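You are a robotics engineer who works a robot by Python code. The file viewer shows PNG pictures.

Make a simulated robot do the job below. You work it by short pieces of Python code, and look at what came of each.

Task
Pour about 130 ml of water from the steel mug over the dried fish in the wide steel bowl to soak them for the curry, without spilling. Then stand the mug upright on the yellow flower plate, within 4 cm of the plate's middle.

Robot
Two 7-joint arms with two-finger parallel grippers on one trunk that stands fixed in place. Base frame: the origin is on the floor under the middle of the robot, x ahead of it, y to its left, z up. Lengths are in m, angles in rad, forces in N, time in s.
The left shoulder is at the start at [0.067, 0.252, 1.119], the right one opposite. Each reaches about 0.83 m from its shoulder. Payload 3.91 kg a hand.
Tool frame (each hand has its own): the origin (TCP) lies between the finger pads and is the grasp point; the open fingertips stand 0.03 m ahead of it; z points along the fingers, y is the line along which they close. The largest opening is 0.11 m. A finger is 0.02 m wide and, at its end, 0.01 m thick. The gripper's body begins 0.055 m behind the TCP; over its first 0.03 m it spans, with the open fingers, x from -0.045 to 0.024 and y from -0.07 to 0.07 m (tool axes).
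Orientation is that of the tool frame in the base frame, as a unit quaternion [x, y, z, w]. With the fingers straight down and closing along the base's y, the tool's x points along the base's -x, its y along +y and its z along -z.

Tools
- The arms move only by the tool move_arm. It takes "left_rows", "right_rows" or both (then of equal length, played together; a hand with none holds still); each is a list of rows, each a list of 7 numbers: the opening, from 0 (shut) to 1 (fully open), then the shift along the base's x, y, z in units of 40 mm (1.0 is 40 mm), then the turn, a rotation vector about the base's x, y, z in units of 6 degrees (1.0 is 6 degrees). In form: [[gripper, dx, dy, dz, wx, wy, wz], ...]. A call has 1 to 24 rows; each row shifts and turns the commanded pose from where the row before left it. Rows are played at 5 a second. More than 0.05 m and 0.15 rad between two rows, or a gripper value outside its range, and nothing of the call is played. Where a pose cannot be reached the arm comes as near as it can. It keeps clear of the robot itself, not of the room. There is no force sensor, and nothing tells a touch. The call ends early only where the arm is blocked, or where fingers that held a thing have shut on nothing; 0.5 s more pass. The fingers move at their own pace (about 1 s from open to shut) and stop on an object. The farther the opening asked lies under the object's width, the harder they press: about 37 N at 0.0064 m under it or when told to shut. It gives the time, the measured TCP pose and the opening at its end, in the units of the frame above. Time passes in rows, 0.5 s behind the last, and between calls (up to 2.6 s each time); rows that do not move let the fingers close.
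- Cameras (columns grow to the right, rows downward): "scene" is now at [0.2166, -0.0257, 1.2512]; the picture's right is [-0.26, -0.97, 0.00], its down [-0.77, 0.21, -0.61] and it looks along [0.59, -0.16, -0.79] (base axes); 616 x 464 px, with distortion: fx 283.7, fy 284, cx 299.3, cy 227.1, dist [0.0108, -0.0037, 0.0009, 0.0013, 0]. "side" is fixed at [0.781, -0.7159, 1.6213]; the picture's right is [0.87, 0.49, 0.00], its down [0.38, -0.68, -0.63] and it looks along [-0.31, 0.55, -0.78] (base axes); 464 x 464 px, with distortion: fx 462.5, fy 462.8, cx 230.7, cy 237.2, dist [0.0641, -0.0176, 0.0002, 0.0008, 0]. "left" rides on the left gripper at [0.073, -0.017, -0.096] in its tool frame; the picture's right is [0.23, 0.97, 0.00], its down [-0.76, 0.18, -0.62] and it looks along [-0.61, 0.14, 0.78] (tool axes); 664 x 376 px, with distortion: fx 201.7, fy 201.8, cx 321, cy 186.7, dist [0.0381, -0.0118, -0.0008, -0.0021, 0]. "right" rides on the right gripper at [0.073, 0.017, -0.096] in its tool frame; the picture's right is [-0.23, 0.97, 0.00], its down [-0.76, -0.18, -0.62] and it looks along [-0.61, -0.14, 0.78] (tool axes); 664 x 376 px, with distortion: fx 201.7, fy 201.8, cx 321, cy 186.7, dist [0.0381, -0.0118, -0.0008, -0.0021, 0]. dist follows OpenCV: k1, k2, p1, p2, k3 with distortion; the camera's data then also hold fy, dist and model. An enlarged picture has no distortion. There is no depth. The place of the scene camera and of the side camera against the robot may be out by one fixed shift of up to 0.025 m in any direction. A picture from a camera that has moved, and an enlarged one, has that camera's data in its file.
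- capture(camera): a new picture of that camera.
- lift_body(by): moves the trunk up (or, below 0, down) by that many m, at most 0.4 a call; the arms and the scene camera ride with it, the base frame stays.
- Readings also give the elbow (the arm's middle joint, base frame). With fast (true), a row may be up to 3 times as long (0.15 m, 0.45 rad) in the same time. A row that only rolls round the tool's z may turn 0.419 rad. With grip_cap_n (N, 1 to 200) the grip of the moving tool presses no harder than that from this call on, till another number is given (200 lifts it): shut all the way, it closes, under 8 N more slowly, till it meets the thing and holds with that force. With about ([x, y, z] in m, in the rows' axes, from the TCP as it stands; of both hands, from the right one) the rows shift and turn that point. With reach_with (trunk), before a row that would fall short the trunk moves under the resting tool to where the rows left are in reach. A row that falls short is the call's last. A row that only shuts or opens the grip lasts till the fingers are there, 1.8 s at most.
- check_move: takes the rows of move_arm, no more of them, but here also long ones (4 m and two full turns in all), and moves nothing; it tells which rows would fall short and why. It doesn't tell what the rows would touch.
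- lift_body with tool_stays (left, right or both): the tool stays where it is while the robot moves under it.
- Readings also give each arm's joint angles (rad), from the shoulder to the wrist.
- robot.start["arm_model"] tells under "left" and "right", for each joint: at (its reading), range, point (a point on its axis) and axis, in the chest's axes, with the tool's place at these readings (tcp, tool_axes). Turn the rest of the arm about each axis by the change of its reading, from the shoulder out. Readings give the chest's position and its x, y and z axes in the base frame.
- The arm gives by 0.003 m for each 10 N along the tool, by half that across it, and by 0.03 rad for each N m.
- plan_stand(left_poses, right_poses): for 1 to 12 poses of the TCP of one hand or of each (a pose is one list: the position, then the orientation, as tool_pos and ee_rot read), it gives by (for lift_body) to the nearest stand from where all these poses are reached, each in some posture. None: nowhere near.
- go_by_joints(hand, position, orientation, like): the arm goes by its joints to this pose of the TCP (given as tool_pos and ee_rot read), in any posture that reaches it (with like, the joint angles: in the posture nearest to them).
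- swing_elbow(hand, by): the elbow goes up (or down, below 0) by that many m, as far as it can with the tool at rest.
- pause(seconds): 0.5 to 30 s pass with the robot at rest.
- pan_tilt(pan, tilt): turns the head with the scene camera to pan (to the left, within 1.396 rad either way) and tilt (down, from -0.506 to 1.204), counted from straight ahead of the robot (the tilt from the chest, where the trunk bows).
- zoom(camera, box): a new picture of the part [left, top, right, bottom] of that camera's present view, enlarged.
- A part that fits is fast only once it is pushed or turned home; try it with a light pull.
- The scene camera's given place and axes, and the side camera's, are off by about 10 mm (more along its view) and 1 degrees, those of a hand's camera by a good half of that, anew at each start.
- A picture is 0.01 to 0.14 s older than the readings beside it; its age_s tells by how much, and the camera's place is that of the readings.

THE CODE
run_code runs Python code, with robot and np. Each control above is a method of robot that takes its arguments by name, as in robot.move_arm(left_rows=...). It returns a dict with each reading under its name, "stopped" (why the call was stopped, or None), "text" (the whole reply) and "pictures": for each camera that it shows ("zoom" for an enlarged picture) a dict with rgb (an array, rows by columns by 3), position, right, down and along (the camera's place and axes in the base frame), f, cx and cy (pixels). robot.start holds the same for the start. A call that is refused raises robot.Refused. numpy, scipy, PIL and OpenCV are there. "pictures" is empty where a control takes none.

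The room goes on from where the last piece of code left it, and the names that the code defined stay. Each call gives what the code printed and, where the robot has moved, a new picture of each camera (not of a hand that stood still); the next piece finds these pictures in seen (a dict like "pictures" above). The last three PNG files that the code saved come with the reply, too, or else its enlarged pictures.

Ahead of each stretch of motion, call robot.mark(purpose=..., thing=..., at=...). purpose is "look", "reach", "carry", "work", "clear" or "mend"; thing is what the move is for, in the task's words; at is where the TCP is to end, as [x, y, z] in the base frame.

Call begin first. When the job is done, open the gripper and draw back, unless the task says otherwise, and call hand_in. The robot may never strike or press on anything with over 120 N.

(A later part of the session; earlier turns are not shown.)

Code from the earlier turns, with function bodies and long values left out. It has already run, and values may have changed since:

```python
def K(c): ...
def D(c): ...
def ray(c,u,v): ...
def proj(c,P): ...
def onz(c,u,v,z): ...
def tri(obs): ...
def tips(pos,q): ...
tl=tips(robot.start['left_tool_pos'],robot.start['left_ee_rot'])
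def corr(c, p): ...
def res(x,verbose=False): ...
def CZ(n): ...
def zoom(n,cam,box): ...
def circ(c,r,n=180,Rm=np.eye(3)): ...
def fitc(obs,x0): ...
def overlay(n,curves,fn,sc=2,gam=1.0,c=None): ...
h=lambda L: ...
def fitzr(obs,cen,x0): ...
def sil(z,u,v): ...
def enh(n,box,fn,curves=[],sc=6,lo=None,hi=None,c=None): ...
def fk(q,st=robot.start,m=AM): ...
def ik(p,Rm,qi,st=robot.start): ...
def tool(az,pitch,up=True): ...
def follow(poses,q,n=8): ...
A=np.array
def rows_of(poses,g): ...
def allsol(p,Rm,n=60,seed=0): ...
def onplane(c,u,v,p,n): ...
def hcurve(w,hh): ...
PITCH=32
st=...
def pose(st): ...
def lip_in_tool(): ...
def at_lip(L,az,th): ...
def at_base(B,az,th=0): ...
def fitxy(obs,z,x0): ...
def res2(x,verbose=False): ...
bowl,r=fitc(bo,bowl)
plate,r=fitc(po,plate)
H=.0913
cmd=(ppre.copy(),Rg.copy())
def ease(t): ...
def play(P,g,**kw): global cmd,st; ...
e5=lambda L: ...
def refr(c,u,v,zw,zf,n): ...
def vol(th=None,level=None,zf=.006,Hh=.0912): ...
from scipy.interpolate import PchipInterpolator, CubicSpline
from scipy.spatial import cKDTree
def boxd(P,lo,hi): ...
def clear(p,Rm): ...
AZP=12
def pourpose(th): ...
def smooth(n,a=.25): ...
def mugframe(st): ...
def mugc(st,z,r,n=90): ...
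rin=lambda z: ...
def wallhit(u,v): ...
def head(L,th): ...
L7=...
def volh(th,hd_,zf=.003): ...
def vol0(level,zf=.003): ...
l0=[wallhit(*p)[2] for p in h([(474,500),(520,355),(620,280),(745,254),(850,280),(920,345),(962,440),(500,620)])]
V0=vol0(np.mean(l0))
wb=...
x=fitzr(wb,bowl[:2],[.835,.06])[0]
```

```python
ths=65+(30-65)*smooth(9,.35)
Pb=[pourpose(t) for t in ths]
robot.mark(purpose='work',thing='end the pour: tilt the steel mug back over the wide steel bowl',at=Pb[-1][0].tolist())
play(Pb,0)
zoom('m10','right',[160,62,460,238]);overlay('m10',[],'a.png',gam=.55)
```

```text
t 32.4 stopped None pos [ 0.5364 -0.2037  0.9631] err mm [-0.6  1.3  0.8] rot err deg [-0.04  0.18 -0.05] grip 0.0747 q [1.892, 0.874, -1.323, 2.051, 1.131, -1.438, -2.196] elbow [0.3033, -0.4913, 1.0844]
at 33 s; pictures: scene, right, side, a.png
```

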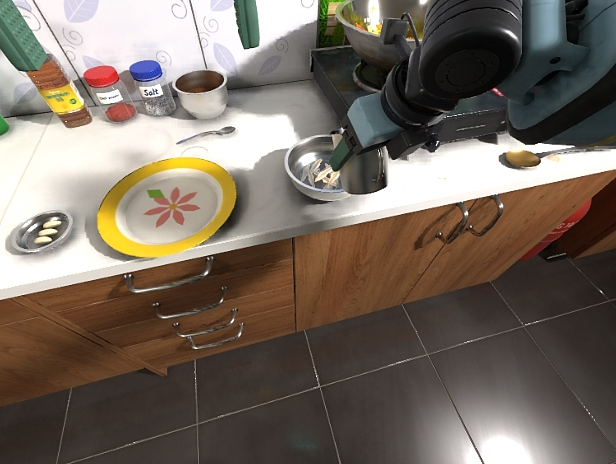

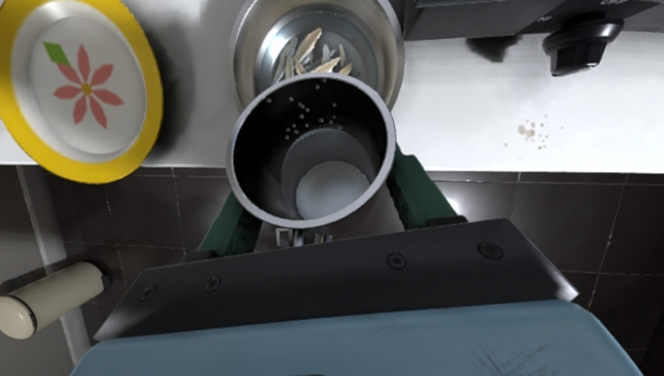

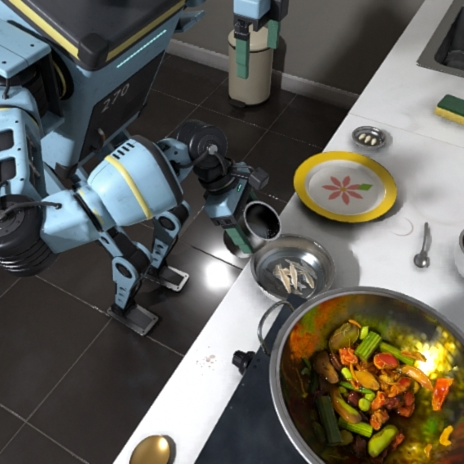

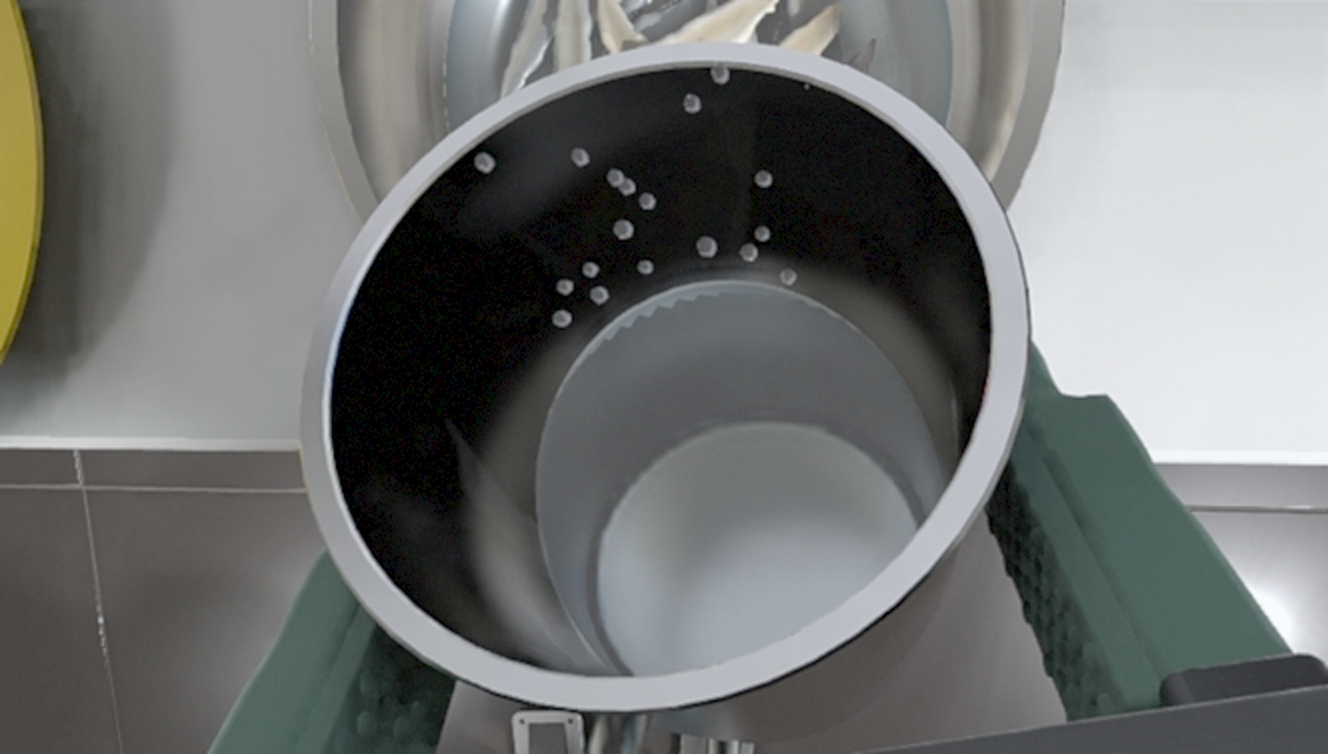

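```python
def axlevel(L,th):
    return A([(lambda p:p[2]-p[0]*np.tan(np.radians(th)))(wallhit(u,v)) for u,v in L])
a5=axlevel(h([(466,410),(490,290),(560,205),(690,163),(800,186),(890,270),(945,375)]),32)
a10=axlevel(h([(536,490),(556,392),(620,316),(735,280),(830,308),(900,380),(938,470)]),30)
print(a5,a10,vol0(a5.mean()),vol0(a10.mean()),vol0(a5.mean())-vol0(a10.mean()))
AZL=25;PL=A([.6303,.1115,.8240])
pend,Rend=at_base(PL+[0,0,.010],AZL)
way=A([[*cmd[0],AZP,30],[.560,-.10,.962,16,10],[.598,.03,.940,22,1],[pend[0]-.003,pend[1]-.009,.916,AZL,0],[*pend,AZL,0]])
sp=PchipInterpolator([0,.3,.6,.83,1],way)
Pl=[(w[:3],tool(w[3],PITCH+w[4])) for w in sp(smooth(18))]
q=A(st['right_joint angles'])
for p,Rm in Pl:
    q,e=ik(p,Rm,q);J=fk(q)[2];seg=np.concatenate([np.linspace(J[3],J[4],10),np.linspace(J[4],J[5],20),np.linspace(J[5],p,10)])
    print(p,{k:round(v*1000) for k,v in clear(p,Rm).items()},'left tips to arm axis',cKDTree(seg).query(tl)[0].min().round(3),q.round(2))
print(robot.check_move(right_rows=rows_of([cmd]+Pl+[at_base(PL,AZL),(pend-.13*Rend[:,2],Rend)],0))['text'])
```

```text
[0.0539 0.0549 0.054  0.0528 0.0535 0.0515 0.0514] [0.0273 0.028  0.0271 0.0269 0.027  0.0245 0.0237] 204.02074297583366 91.03388247884467 112.98686049698898
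[ 0.5373 -0.2034  0.9623] {'bowl': 14, 'knob': 148, 'stove': 97, 'plate': 183, 'low': 63} left tips to arm axis 0.185 [ 1.89  0.87 -1.32  2.05  1.12 -1.43 -2.19]
[ 0.5384 -0.1968  0.9623] {'bowl': 14, 'knob': 153, 'stove': 97, 'plate': 178, 'low': 63} left tips to arm axis 0.18 [ 1.88  0.87 -1.33  2.07  1.08 -1.42 -2.17]
[ 0.5411 -0.1827  0.9622] {'bowl': 15, 'knob': 165, 'stove': 98, 'plate': 167, 'low': 64} left tips to arm axis 0.17 [ 1.87  0.84 -1.33  2.09  1.01 -1.39 -2.13]
[ 0.5456 -0.1611  0.9622] {'bowl': 17, 'knob': 184, 'stove': 105, 'plate': 145, 'low': 66} left tips to arm axis 0.155 [ 1.85  0.8  -1.34  2.11  0.9  -1.37 -2.08]
[ 0.5515 -0.1351  0.9621] {'bowl': 20, 'knob': 207, 'stove': 119, 'plate': 119, 'low': 69} left tips to arm axis 0.138 [ 1.83  0.75 -1.36  2.11  0.78 -1.34 -2.03]
[ 0.5581 -0.1076  0.962 ] {'bowl': 22, 'knob': 227, 'stove': 137, 'plate': 93, 'low': 71} left tips to arm axis 0.12 [ 1.82  0.68 -1.37  2.09  0.68 -1.33 -1.99]
[ 0.566  -0.0778  0.9608] {'bowl': 26, 'knob': 245, 'stove': 160, 'plate': 69, 'low': 72} left tips to arm axis 0.104 [ 1.81  0.6  -1.39  2.05  0.6  -1.31 -1.97]
[ 0.576  -0.0443  0.9561] {'bowl': 39, 'knob': 268, 'stove': 187, 'plate': 50, 'low': 69} left tips to arm axis 0.094 [ 1.79  0.52 -1.41  1.98  0.52 -1.28 -1.95]
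[ 0.5864 -0.0105  0.9495] {'bowl': 65, 'knob': 293, 'stove': 204, 'plate': 44, 'low': 64} left tips to arm axis 0.093 [ 1.78  0.43 -1.43  1.9   0.45 -1.24 -1.94]
[0.5955 0.0203 0.9424] {'bowl': 85, 'knob': 317, 'stove': 222, 'plate': 39, 'low': 58} left tips to arm axis 0.1 [ 1.77  0.35 -1.45  1.81  0.41 -1.2  -1.94]
[0.6021 0.0471 0.9357] {'bowl': 93, 'knob': 337, 'stove': 240, 'plate': 39, 'low': 52} left tips to arm axis 0.111 [ 1.76  0.28 -1.46  1.73  0.39 -1.16 -1.95]
[0.608  0.0734 0.9281] {'bowl': 106, 'knob': 356, 'stove': 261, 'plate': 55, 'low': 45} left tips to arm axis 0.12 [ 1.76  0.2  -1.47  1.64  0.37 -1.12 -1.96]
[0.6124 0.0931 0.92  ] {'bowl': 118, 'knob': 371, 'stove': 275, 'plate': 70, 'low': 37} left tips to arm axis 0.129 [ 1.75  0.15 -1.48  1.57  0.36 -1.09 -1.96]
[0.6147 0.1012 0.9119] {'bowl': 122, 'knob': 377, 'stove': 281, 'plate': 62, 'low': 29} left tips to arm axis 0.137 [ 1.74  0.12 -1.49  1.53  0.34 -1.07 -1.96]
[0.6161 0.1054 0.9045] {'bowl': 124, 'knob': 380, 'stove': 284, 'plate': 55, 'low': 22} left tips to arm axis 0.143 [ 1.73  0.11 -1.49  1.5   0.33 -1.06 -1.95]
[0.6166 0.1069 0.8993] {'bowl': 125, 'knob': 381, 'stove': 285, 'plate': 50, 'low': 16} left tips to arm axis 0.148 [ 1.72  0.1  -1.5   1.49  0.32 -1.05 -1.95]
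[0.6167 0.1072 0.8967] {'bowl': 124, 'knob': 381, 'stove': 285, 'plate': 48, 'low': 14} left tips to arm axis 0.15 [ 1.72  0.1  -1.5   1.48  0.31 -1.04 -1.95]
[0.6167 0.1072 0.8961] {'bowl': 124, 'knob': 381, 'stove': 285, 'plate': 47, 'low': 13} left tips to arm axis 0.151 [ 1.72  0.1  -1.5   1.48  0.31 -1.04 -1.95]
every row is in reach
at 33 s; pictures: scene, side
```

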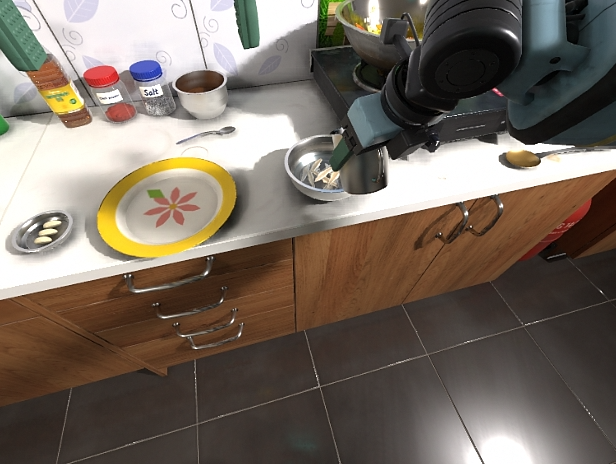

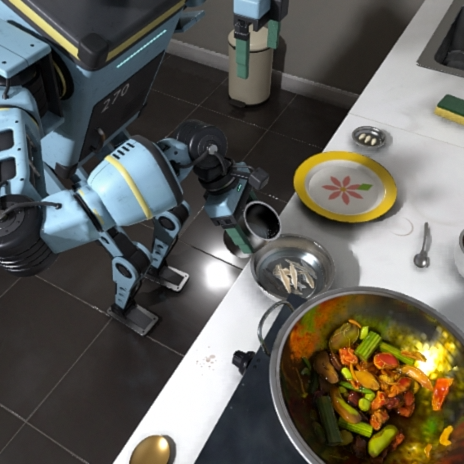

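```python
zoom('m11','right',[160,62,460,238]);zoom('m11b','right',[230,115,410,225]);overlay('m11b',[],'a.png',gam=.55)
zoom('b_r2','right',[205,0,425,125]);overlay('b_r2',[],'b.png',gam=.8)
zoom('b_d2','side',[245,222,340,317]);overlay('b_d2',[(circ([*bowl[:2],.8336],.0666,60),(0,255,0))],'c.png',gam=.8)
```

```text
at 33 s; pictures: a.png, b.png, c.png
```

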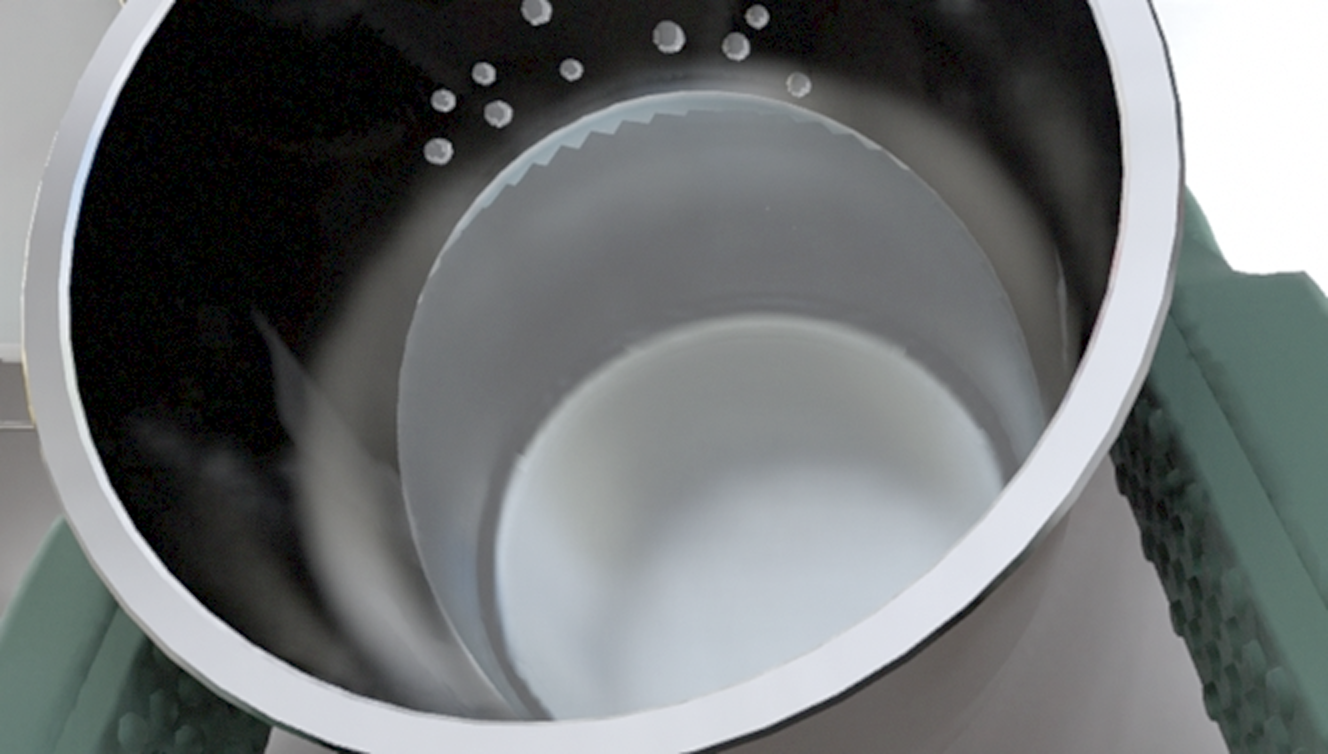

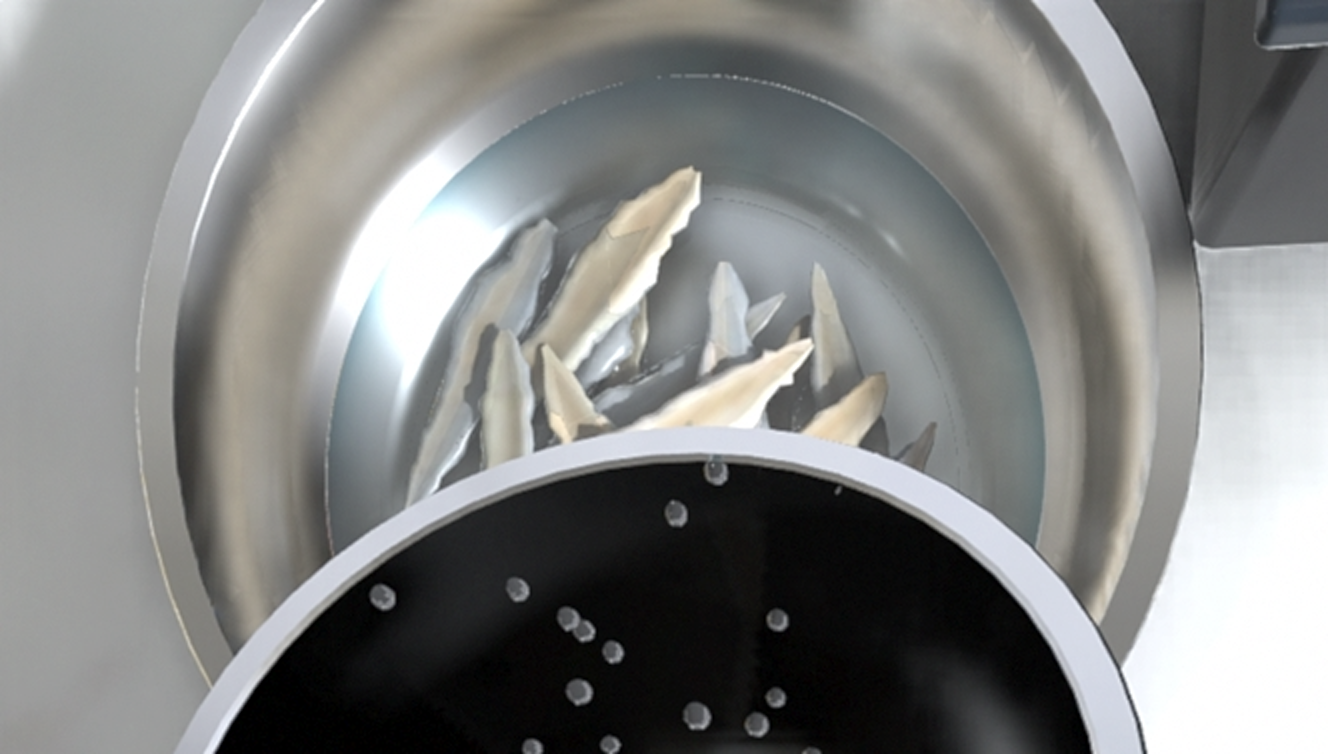

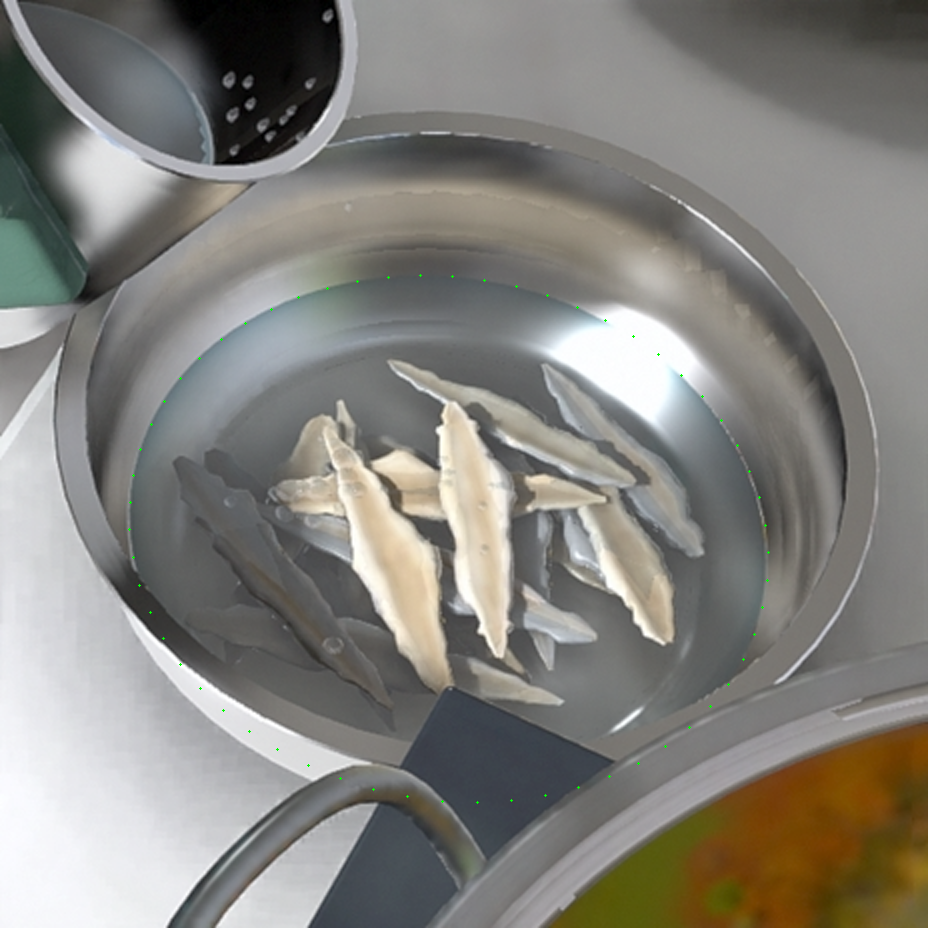

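```python
zoom('md7','side',[215,183,292,260])
def wline(st,lev,th,n=60):
    b,M=mugframe(st);a=np.linspace(0,2*np.pi,n,endpoint=False);r=np.full(n,.036)
    for _ in range(4): z=lev+r*np.cos(a)*np.tan(np.radians(th));r=rin(z)
    return b+np.stack([r*np.cos(a),r*np.sin(a),z],1)@M.T
enh('md7',[140,80,420,360],'a.png',[(mugc(st,H,.0372,60),(255,0,0)),(wline(st,.0265,30),(0,255,0))],sc=4,lo=0,hi=110)
print(np.degrees(np.arccos(mugframe(st)[1][2,2])))
ro={'b_r2':h([(136,380),(175,160),(255,12),(160,570),(207,682),(1100,8),(1165,135),(1202,330),(1180,530),(1128,655)])}
x,r=fitxy(ro,bowl[2],[*bowl[:2],.083]);print(x,r)
wb2={'b_r2':h([(325,490),(350,345),(440,188),(560,104),(700,74),(830,102),(960,200),(1030,350),(1046,460)])}
print(fitzr(wb2,x[:2],[.835,.066]))
fb=h([(560,232),(720,199),(820,227),(900,295),(945,385),(960,470)])
for zf in(.822,.823,.824):print(zf,[round(np.hypot(*(refr(CZ('b_r2'),u,v,.8336,zf,1.33)[:2]-x[:2])),4) for u,v in fb])
```

```text
30.22355507846075
[ 0.6292 -0.1868  0.0842] [-0.1  0.2 -0.   0.1 -0.2 -0.1 -0.  -0.1  0.3 -0.1]
(array([0.8335, 0.0672]), array([ 0.1, -0.5,  0.1, -0.1,  0.1,  0.2,  0.4, -0.4,  0.1]))
0.822 [np.float64(0.0526), np.float64(0.052), np.float64(0.0528), np.float64(0.0532), np.float64(0.0529), np.float64(0.0529)]
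0.823 [np.float64(0.0522), np.float64(0.0517), np.float64(0.0525), np.float64(0.053), np.float64(0.0528), np.float64(0.0528)]
0.824 [np.float64(0.0519), np.float64(0.0514), np.float64(0.0522), np.float64(0.0528), np.float64(0.0526), np.float64(0.0528)]
at 33 s; pictures: a.png
```

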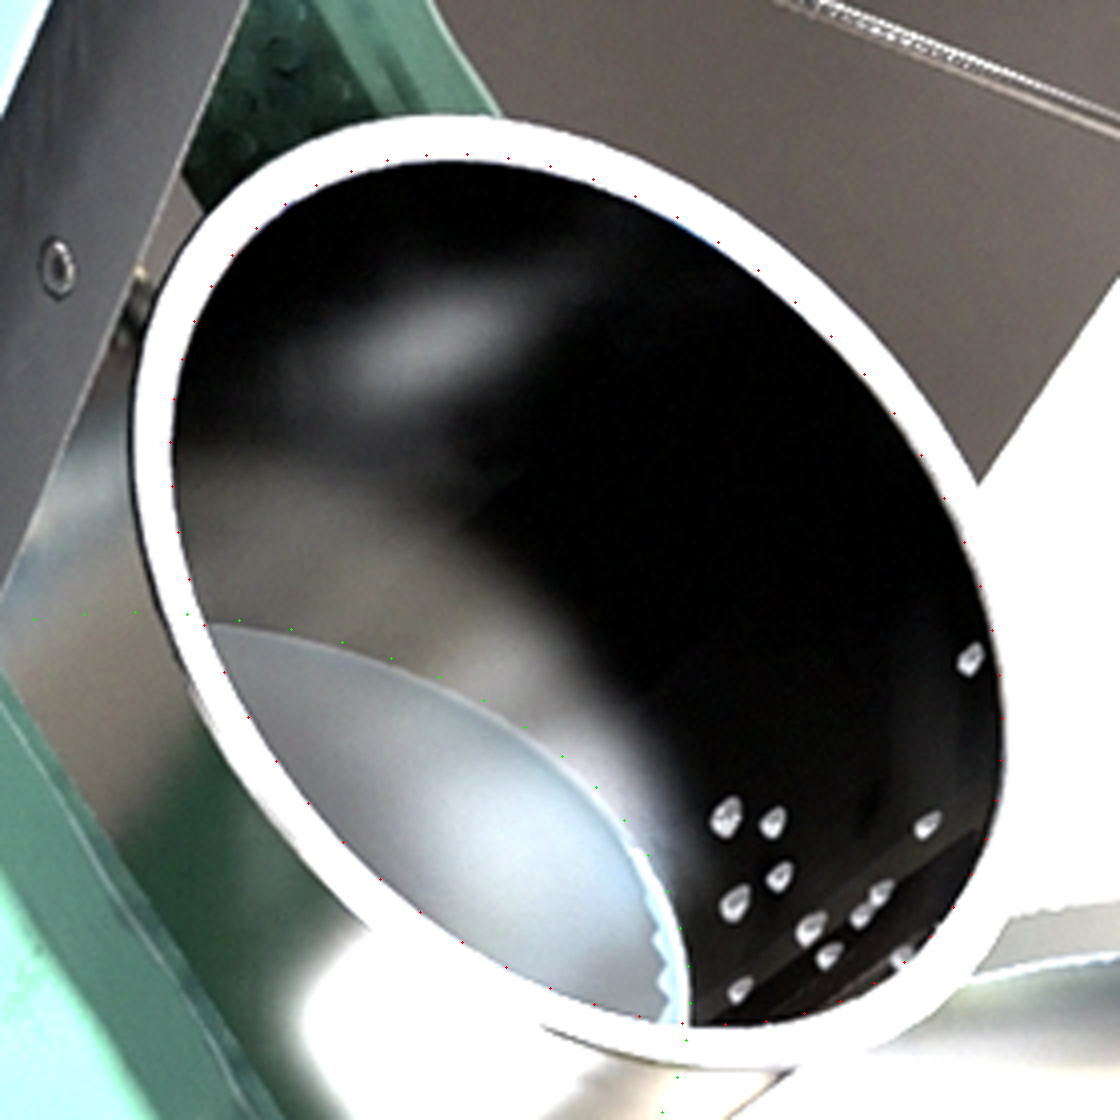

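```python
ths=[31.5,35,40,45.5,51,55.5,59,61.7,63.7,65.2,66.3,67,67.4]+[67.4]*10
Pp=[pourpose(t) for t in ths];Pb=[pourpose(t) for t in 67.4+(30-67.4)*smooth(9,.35)]
ck=robot.check_move(right_rows=rows_of([cmd]+Pp[:13]+Pb,0))['text'];print(ck);assert 'every row' in ck
robot.mark(purpose='work',thing='pour the last 10 ml of water from the steel mug over the dried fish',at=Pp[-1][0].tolist())
play(Pp,0)
robot.mark(purpose='work',thing='end the pour: tilt the steel mug back over the wide steel bowl',at=Pb[-1][0].tolist())
play(Pb,0)
```

```text
every row is in reach
t 37.3 stopped None pos [ 0.5536 -0.2003  0.9447] err mm [-0.7  1.  -1.6] rot err deg [0.19 0.08 0.19] grip 0.0747 q [1.969, 0.569, -1.375, 1.443, 1.578, -1.831, -2.475] elbow [0.3642, -0.4047, 1.0966]
t 39.7 stopped None pos [ 0.5371 -0.206   0.9624] err mm [ 0.1 -1.   0.1] rot err deg [-0.2   0.16  0.14] grip 0.0747 q [1.894, 0.88, -1.328, 2.049, 1.134, -1.429, -2.203] elbow [0.3006, -0.4895, 1.0892]
at 40 s; pictures: scene, side
```

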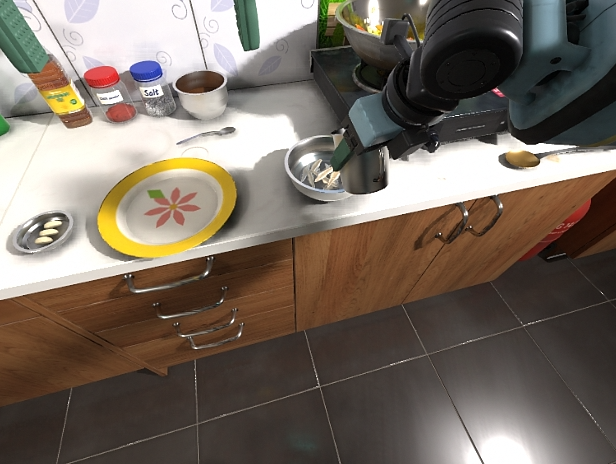

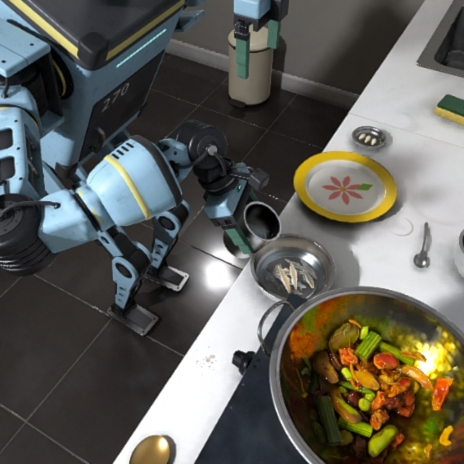

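```python
zoom('m12','right',[160,62,460,238]);overlay('m12',[],'a.png',gam=.55)
zoom('md8','side',[215,183,292,260])
enh('md8',[140,80,420,360],'b.png',[(mugc(st,H,.0372,60),(255,0,0)),(wline(st,.0265,30),(0,255,0)),(wline(st,.024,30),(255,0,255))],sc=4,lo=0,hi=110)
zoom('b_r3','right',[205,0,425,125]);overlay('b_r3',[],'c.png',gam=.8)
```

```text
at 40 s; pictures: a.png, b.png, c.png
```

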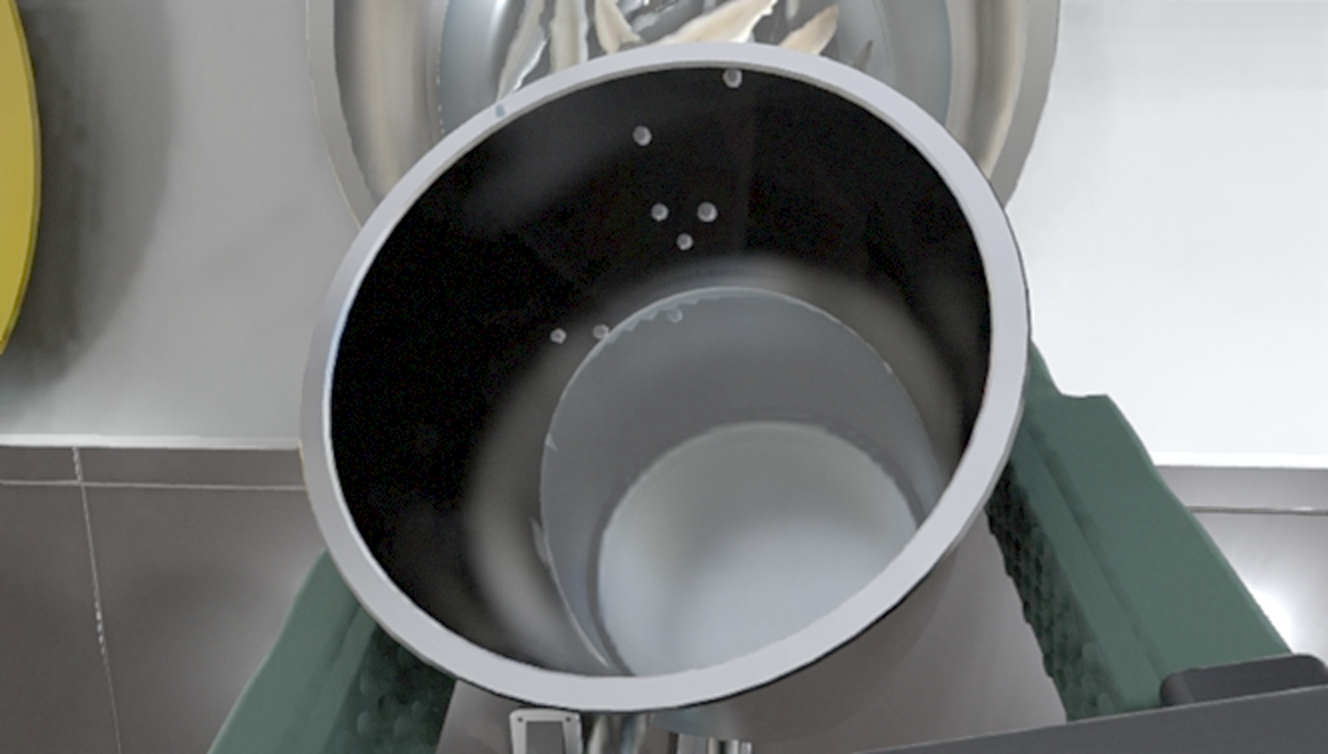

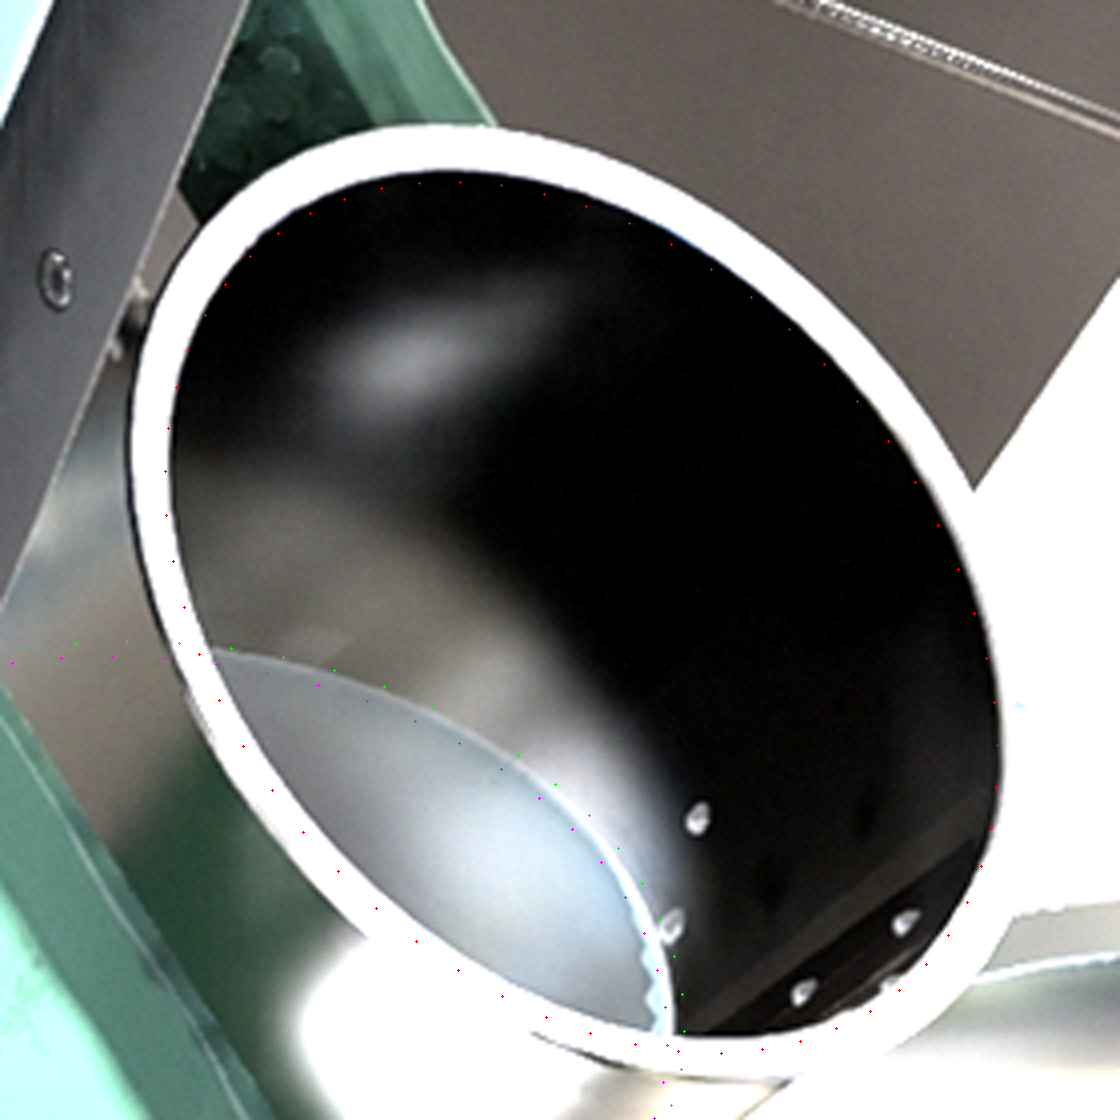

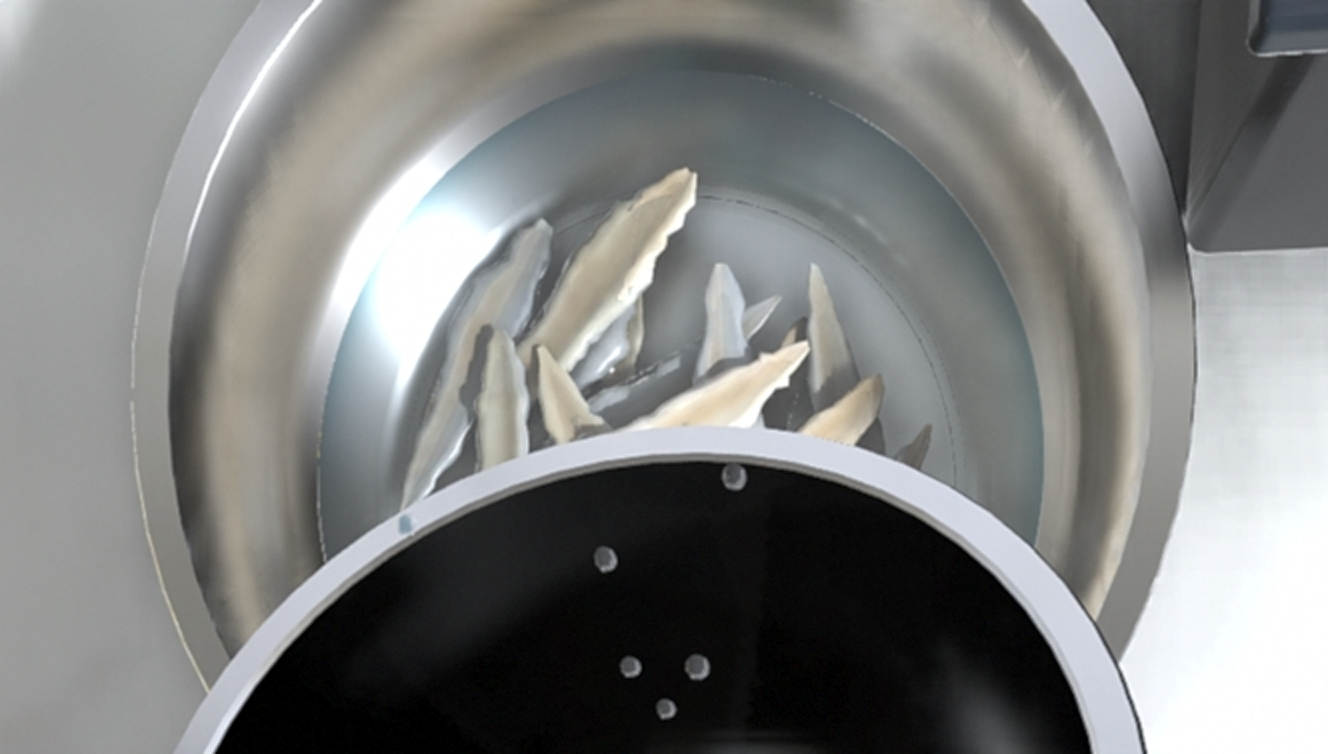

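```python
a12=axlevel(h([(540,490),(560,398),(620,324),(735,286),(830,314),(893,375),(935,465)]),30);print(a12,a12.mean(),vol0(.0551)-vol0(a12.mean()))
AZL=25;PL=A([.6303,.1115,.8238])
pend,Rend=at_base(PL,AZL)
way=A([[*cmd[0],AZP,30],[.545,-.118,.954,15,10],[.570,-.025,.929,20,1],[.605,.075,.917,24.5,0],[pend[0]-.001,pend[1]-.002,.901,AZL,0],[*pend,AZL,0]])
sp=PchipInterpolator([0,.25,.47,.72,.88,1],way)
Pl=[(w[:3],tool(w[3],PITCH+w[4])) for w in sp(smooth(21))]
q=A(st['right_joint angles'])
for p,Rm in Pl:
    q,e=ik(p,Rm,q);J=fk(q)[2];seg=np.concatenate([np.linspace(J[3],J[4],10),np.linspace(J[4],J[5],20),np.linspace(J[5],p,10)])
    print(p,{k:round(v*1000) for k,v in clear(p,Rm).items()},cKDTree(seg).query(tl)[0].min().round(3))
print(robot.check_move(right_rows=rows_of([cmd]+Pl+[(pend-.12*Rend[:,2],Rend)],0))['text'])
```

```text
[0.0257 0.0259 0.0253 0.0251 0.025  0.0231 0.0222] 0.024628255718142526 128.49878011260176
[ 0.537  -0.2038  0.9622] {'bowl': 14, 'knob': 147, 'stove': 97, 'plate': 184, 'low': 63} 0.185
[ 0.537  -0.1994  0.9622] {'bowl': 14, 'knob': 152, 'stove': 97, 'plate': 180, 'low': 63} 0.182
[ 0.5374 -0.1897  0.9618] {'bowl': 15, 'knob': 160, 'stove': 99, 'plate': 173, 'low': 64} 0.175
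[ 0.5384 -0.174   0.9607] {'bowl': 15, 'knob': 173, 'stove': 103, 'plate': 159, 'low': 64} 0.165
[ 0.5405 -0.1534  0.9586] {'bowl': 15, 'knob': 192, 'stove': 112, 'plate': 137, 'low': 64} 0.152
[ 0.5434 -0.1304  0.9557] {'bowl': 15, 'knob': 213, 'stove': 125, 'plate': 113, 'low': 64} 0.14
[ 0.547  -0.1061  0.9518] {'bowl': 14, 'knob': 230, 'stove': 142, 'plate': 88, 'low': 62} 0.129
[ 0.5534 -0.0796  0.9443] {'bowl': 13, 'knob': 244, 'stove': 161, 'plate': 60, 'low': 57} 0.124
[ 0.5615 -0.0522  0.9356] {'bowl': 29, 'knob': 261, 'stove': 182, 'plate': 35, 'low': 51} 0.122
[ 0.5699 -0.0255  0.9291] {'bowl': 51, 'knob': 281, 'stove': 199, 'plate': 25, 'low': 45} 0.122
[0.5787 0.0018 0.9255] {'bowl': 69, 'knob': 302, 'stove': 213, 'plate': 22, 'low': 42} 0.121
[0.5886 0.0299 0.923 ] {'bowl': 79, 'knob': 323, 'stove': 230, 'plate': 20, 'low': 40} 0.123
[0.5979 0.0554 0.9204] {'bowl': 91, 'knob': 341, 'stove': 247, 'plate': 33, 'low': 38} 0.127
[0.605  0.0751 0.917 ] {'bowl': 103, 'knob': 356, 'stove': 262, 'plate': 51, 'low': 34} 0.131
[0.6105 0.0908 0.9116] {'bowl': 114, 'knob': 368, 'stove': 273, 'plate': 62, 'low': 29} 0.137
[0.6147 0.1025 0.9048] {'bowl': 122, 'knob': 378, 'stove': 282, 'plate': 55, 'low': 22} 0.143
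[0.6161 0.1059 0.8981] {'bowl': 124, 'knob': 380, 'stove': 284, 'plate': 49, 'low': 15} 0.149
[0.6165 0.1068 0.8923] {'bowl': 123, 'knob': 381, 'stove': 285, 'plate': 43, 'low': 9} 0.154
[0.6167 0.1071 0.8883] {'bowl': 122, 'knob': 381, 'stove': 285, 'plate': 40, 'low': 5} 0.158
[0.6167 0.1072 0.8864] {'bowl': 122, 'knob': 381, 'stove': 285, 'plate': 38, 'low': 4} 0.159
[0.6167 0.1072 0.8859] {'bowl': 122, 'knob': 381, 'stove': 285, 'plate': 37, 'low': 3} 0.16
every row is in reach
at 40 s; pictures: scene, side
```

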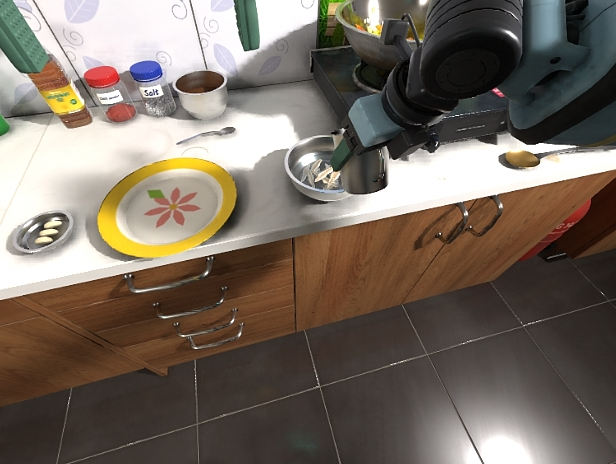

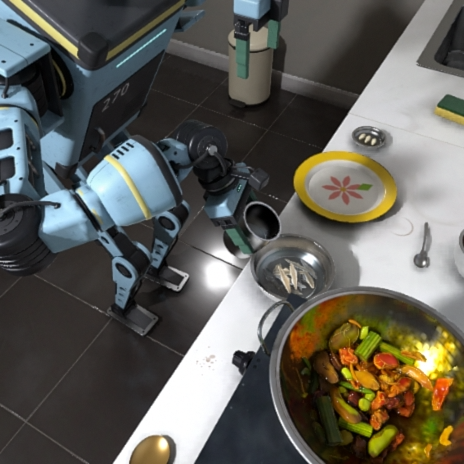

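```python
robot.mark(purpose='carry',thing='steel mug to the yellow flower plate',at=pend.tolist())
play(Pl,0)
for n,cam,box in(('q_s','scene',[95,130,245,243]),('q_d','side',[290,120,400,230])):
    zoom(n,cam,box);overlay(n,[(circ(PL+[0,0,H],.041,60),(255,0,0)),(circ(PL+[0,0,.0013],.035,60),(0,255,0))],n+'.png',gam=.9)
```

```text
t 44.8 stopped None pos [0.6158 0.1069 0.8879] err mm [-0.9 -0.3  2. ] rot err deg [-0.11  0.18 -0.34] grip 0.0747 q [1.71, 0.099, -1.515, 1.477, 0.304, -1.037, -1.929] elbow [0.3797, -0.2561, 1.0047]
at 45 s; pictures: scene, right, side, q_s.png, q_d.png
```

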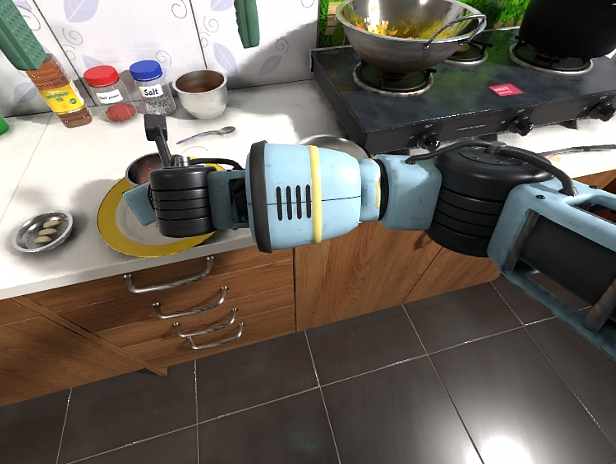

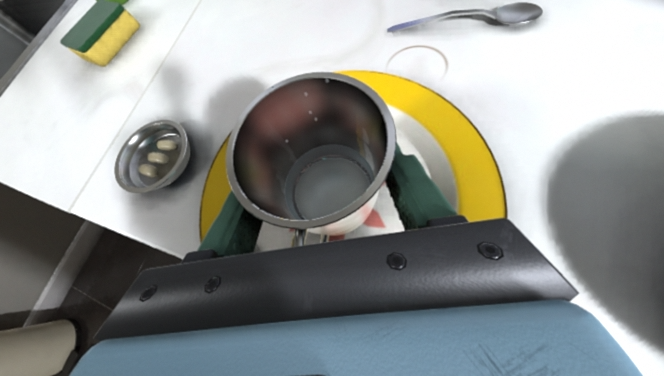

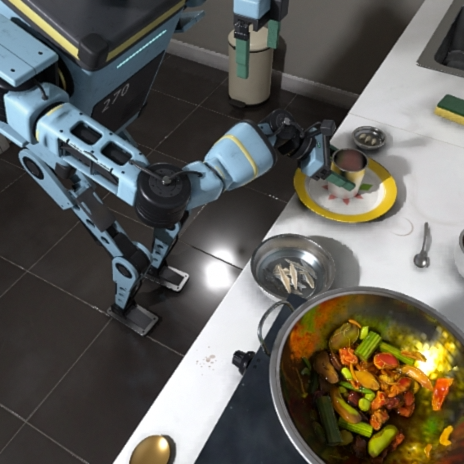

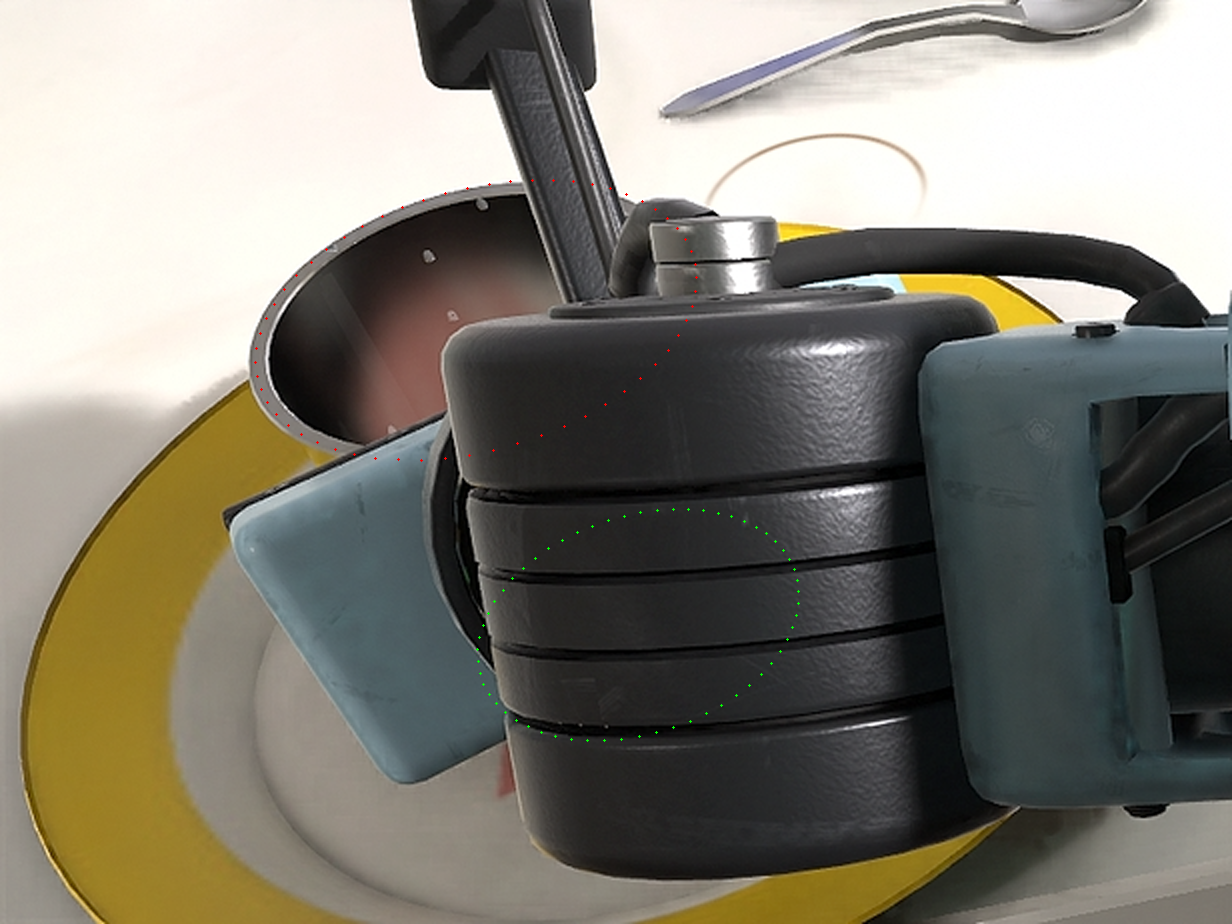

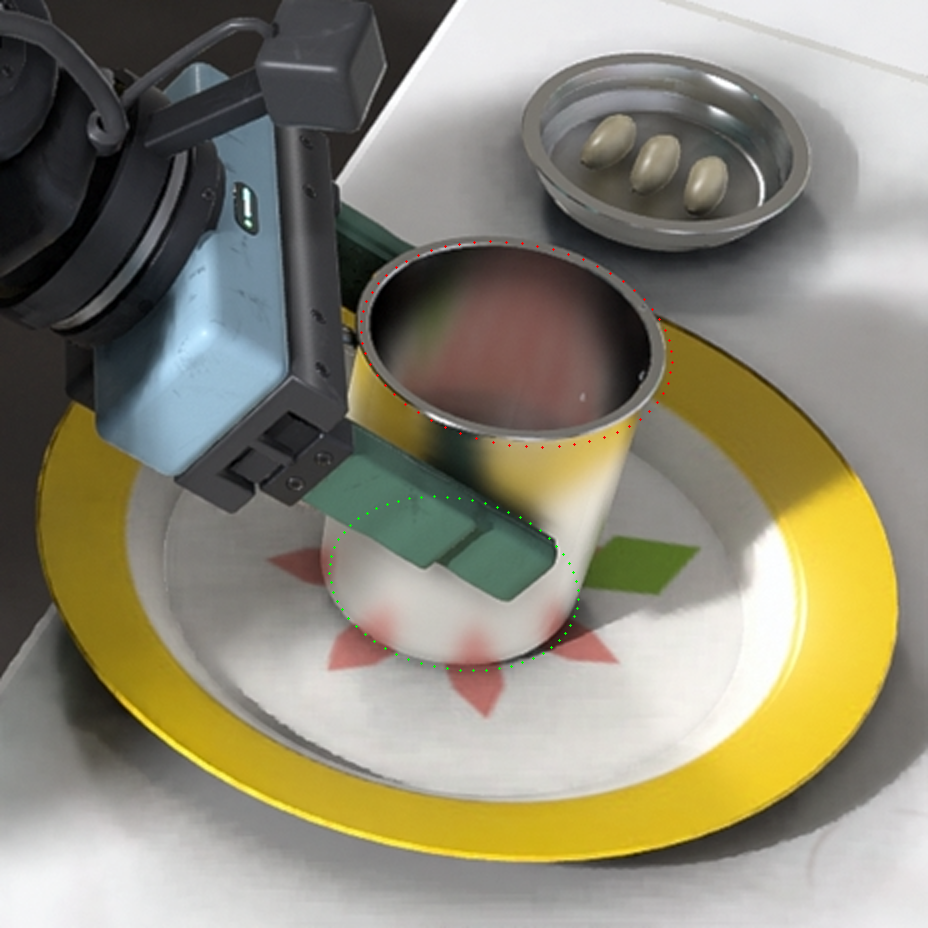

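```python
dL=A([np.cos(np.radians(AZL)),np.sin(np.radians(AZL)),0]);pout=pend-.125*dL+[0,0,.035]
Po=[cmd]+[(pend+(pout-pend)*s,Rend) for s in ease(np.linspace(0,1,8)[1:])]
ck=robot.check_move(right_rows=rows_of([cmd]+Po,1))['text'];print(ck);assert 'every row' in ck
robot.mark(purpose='clear',thing='steel mug',at=pout.tolist())
play(Po,1)
zoom('e_d','side',[290,120,400,230]);overlay('e_d',[(circ(PL+[0,0,H],.041,60),(255,0,0)),(circ(plate[:3],plate[3],90),(0,0,255))],'a.png',gam=.9)
zoom('e_b','side',[195,205,355,365]);overlay('e_b',[(circ(bowl[:3],bowl[3],60),(255,0,0))],'b.png',gam=1)
zoom('e_r','right',[200,20,664,283]);overlay('e_r',[],'c.png')
```

```text
every row is in reach
t 47.3 stopped None pos [0.504  0.0566 0.9211] err mm [0.6 2.3 0.2] rot err deg [0.04 0.15 0.14] grip 0.1099 q [1.691, 0.293, -1.517, 2.03, 0.255, -1.375, -1.822] elbow [0.3728, -0.3215, 1.0004]
at 47 s; pictures: scene, right, side, a.png, b.png, c.png
```

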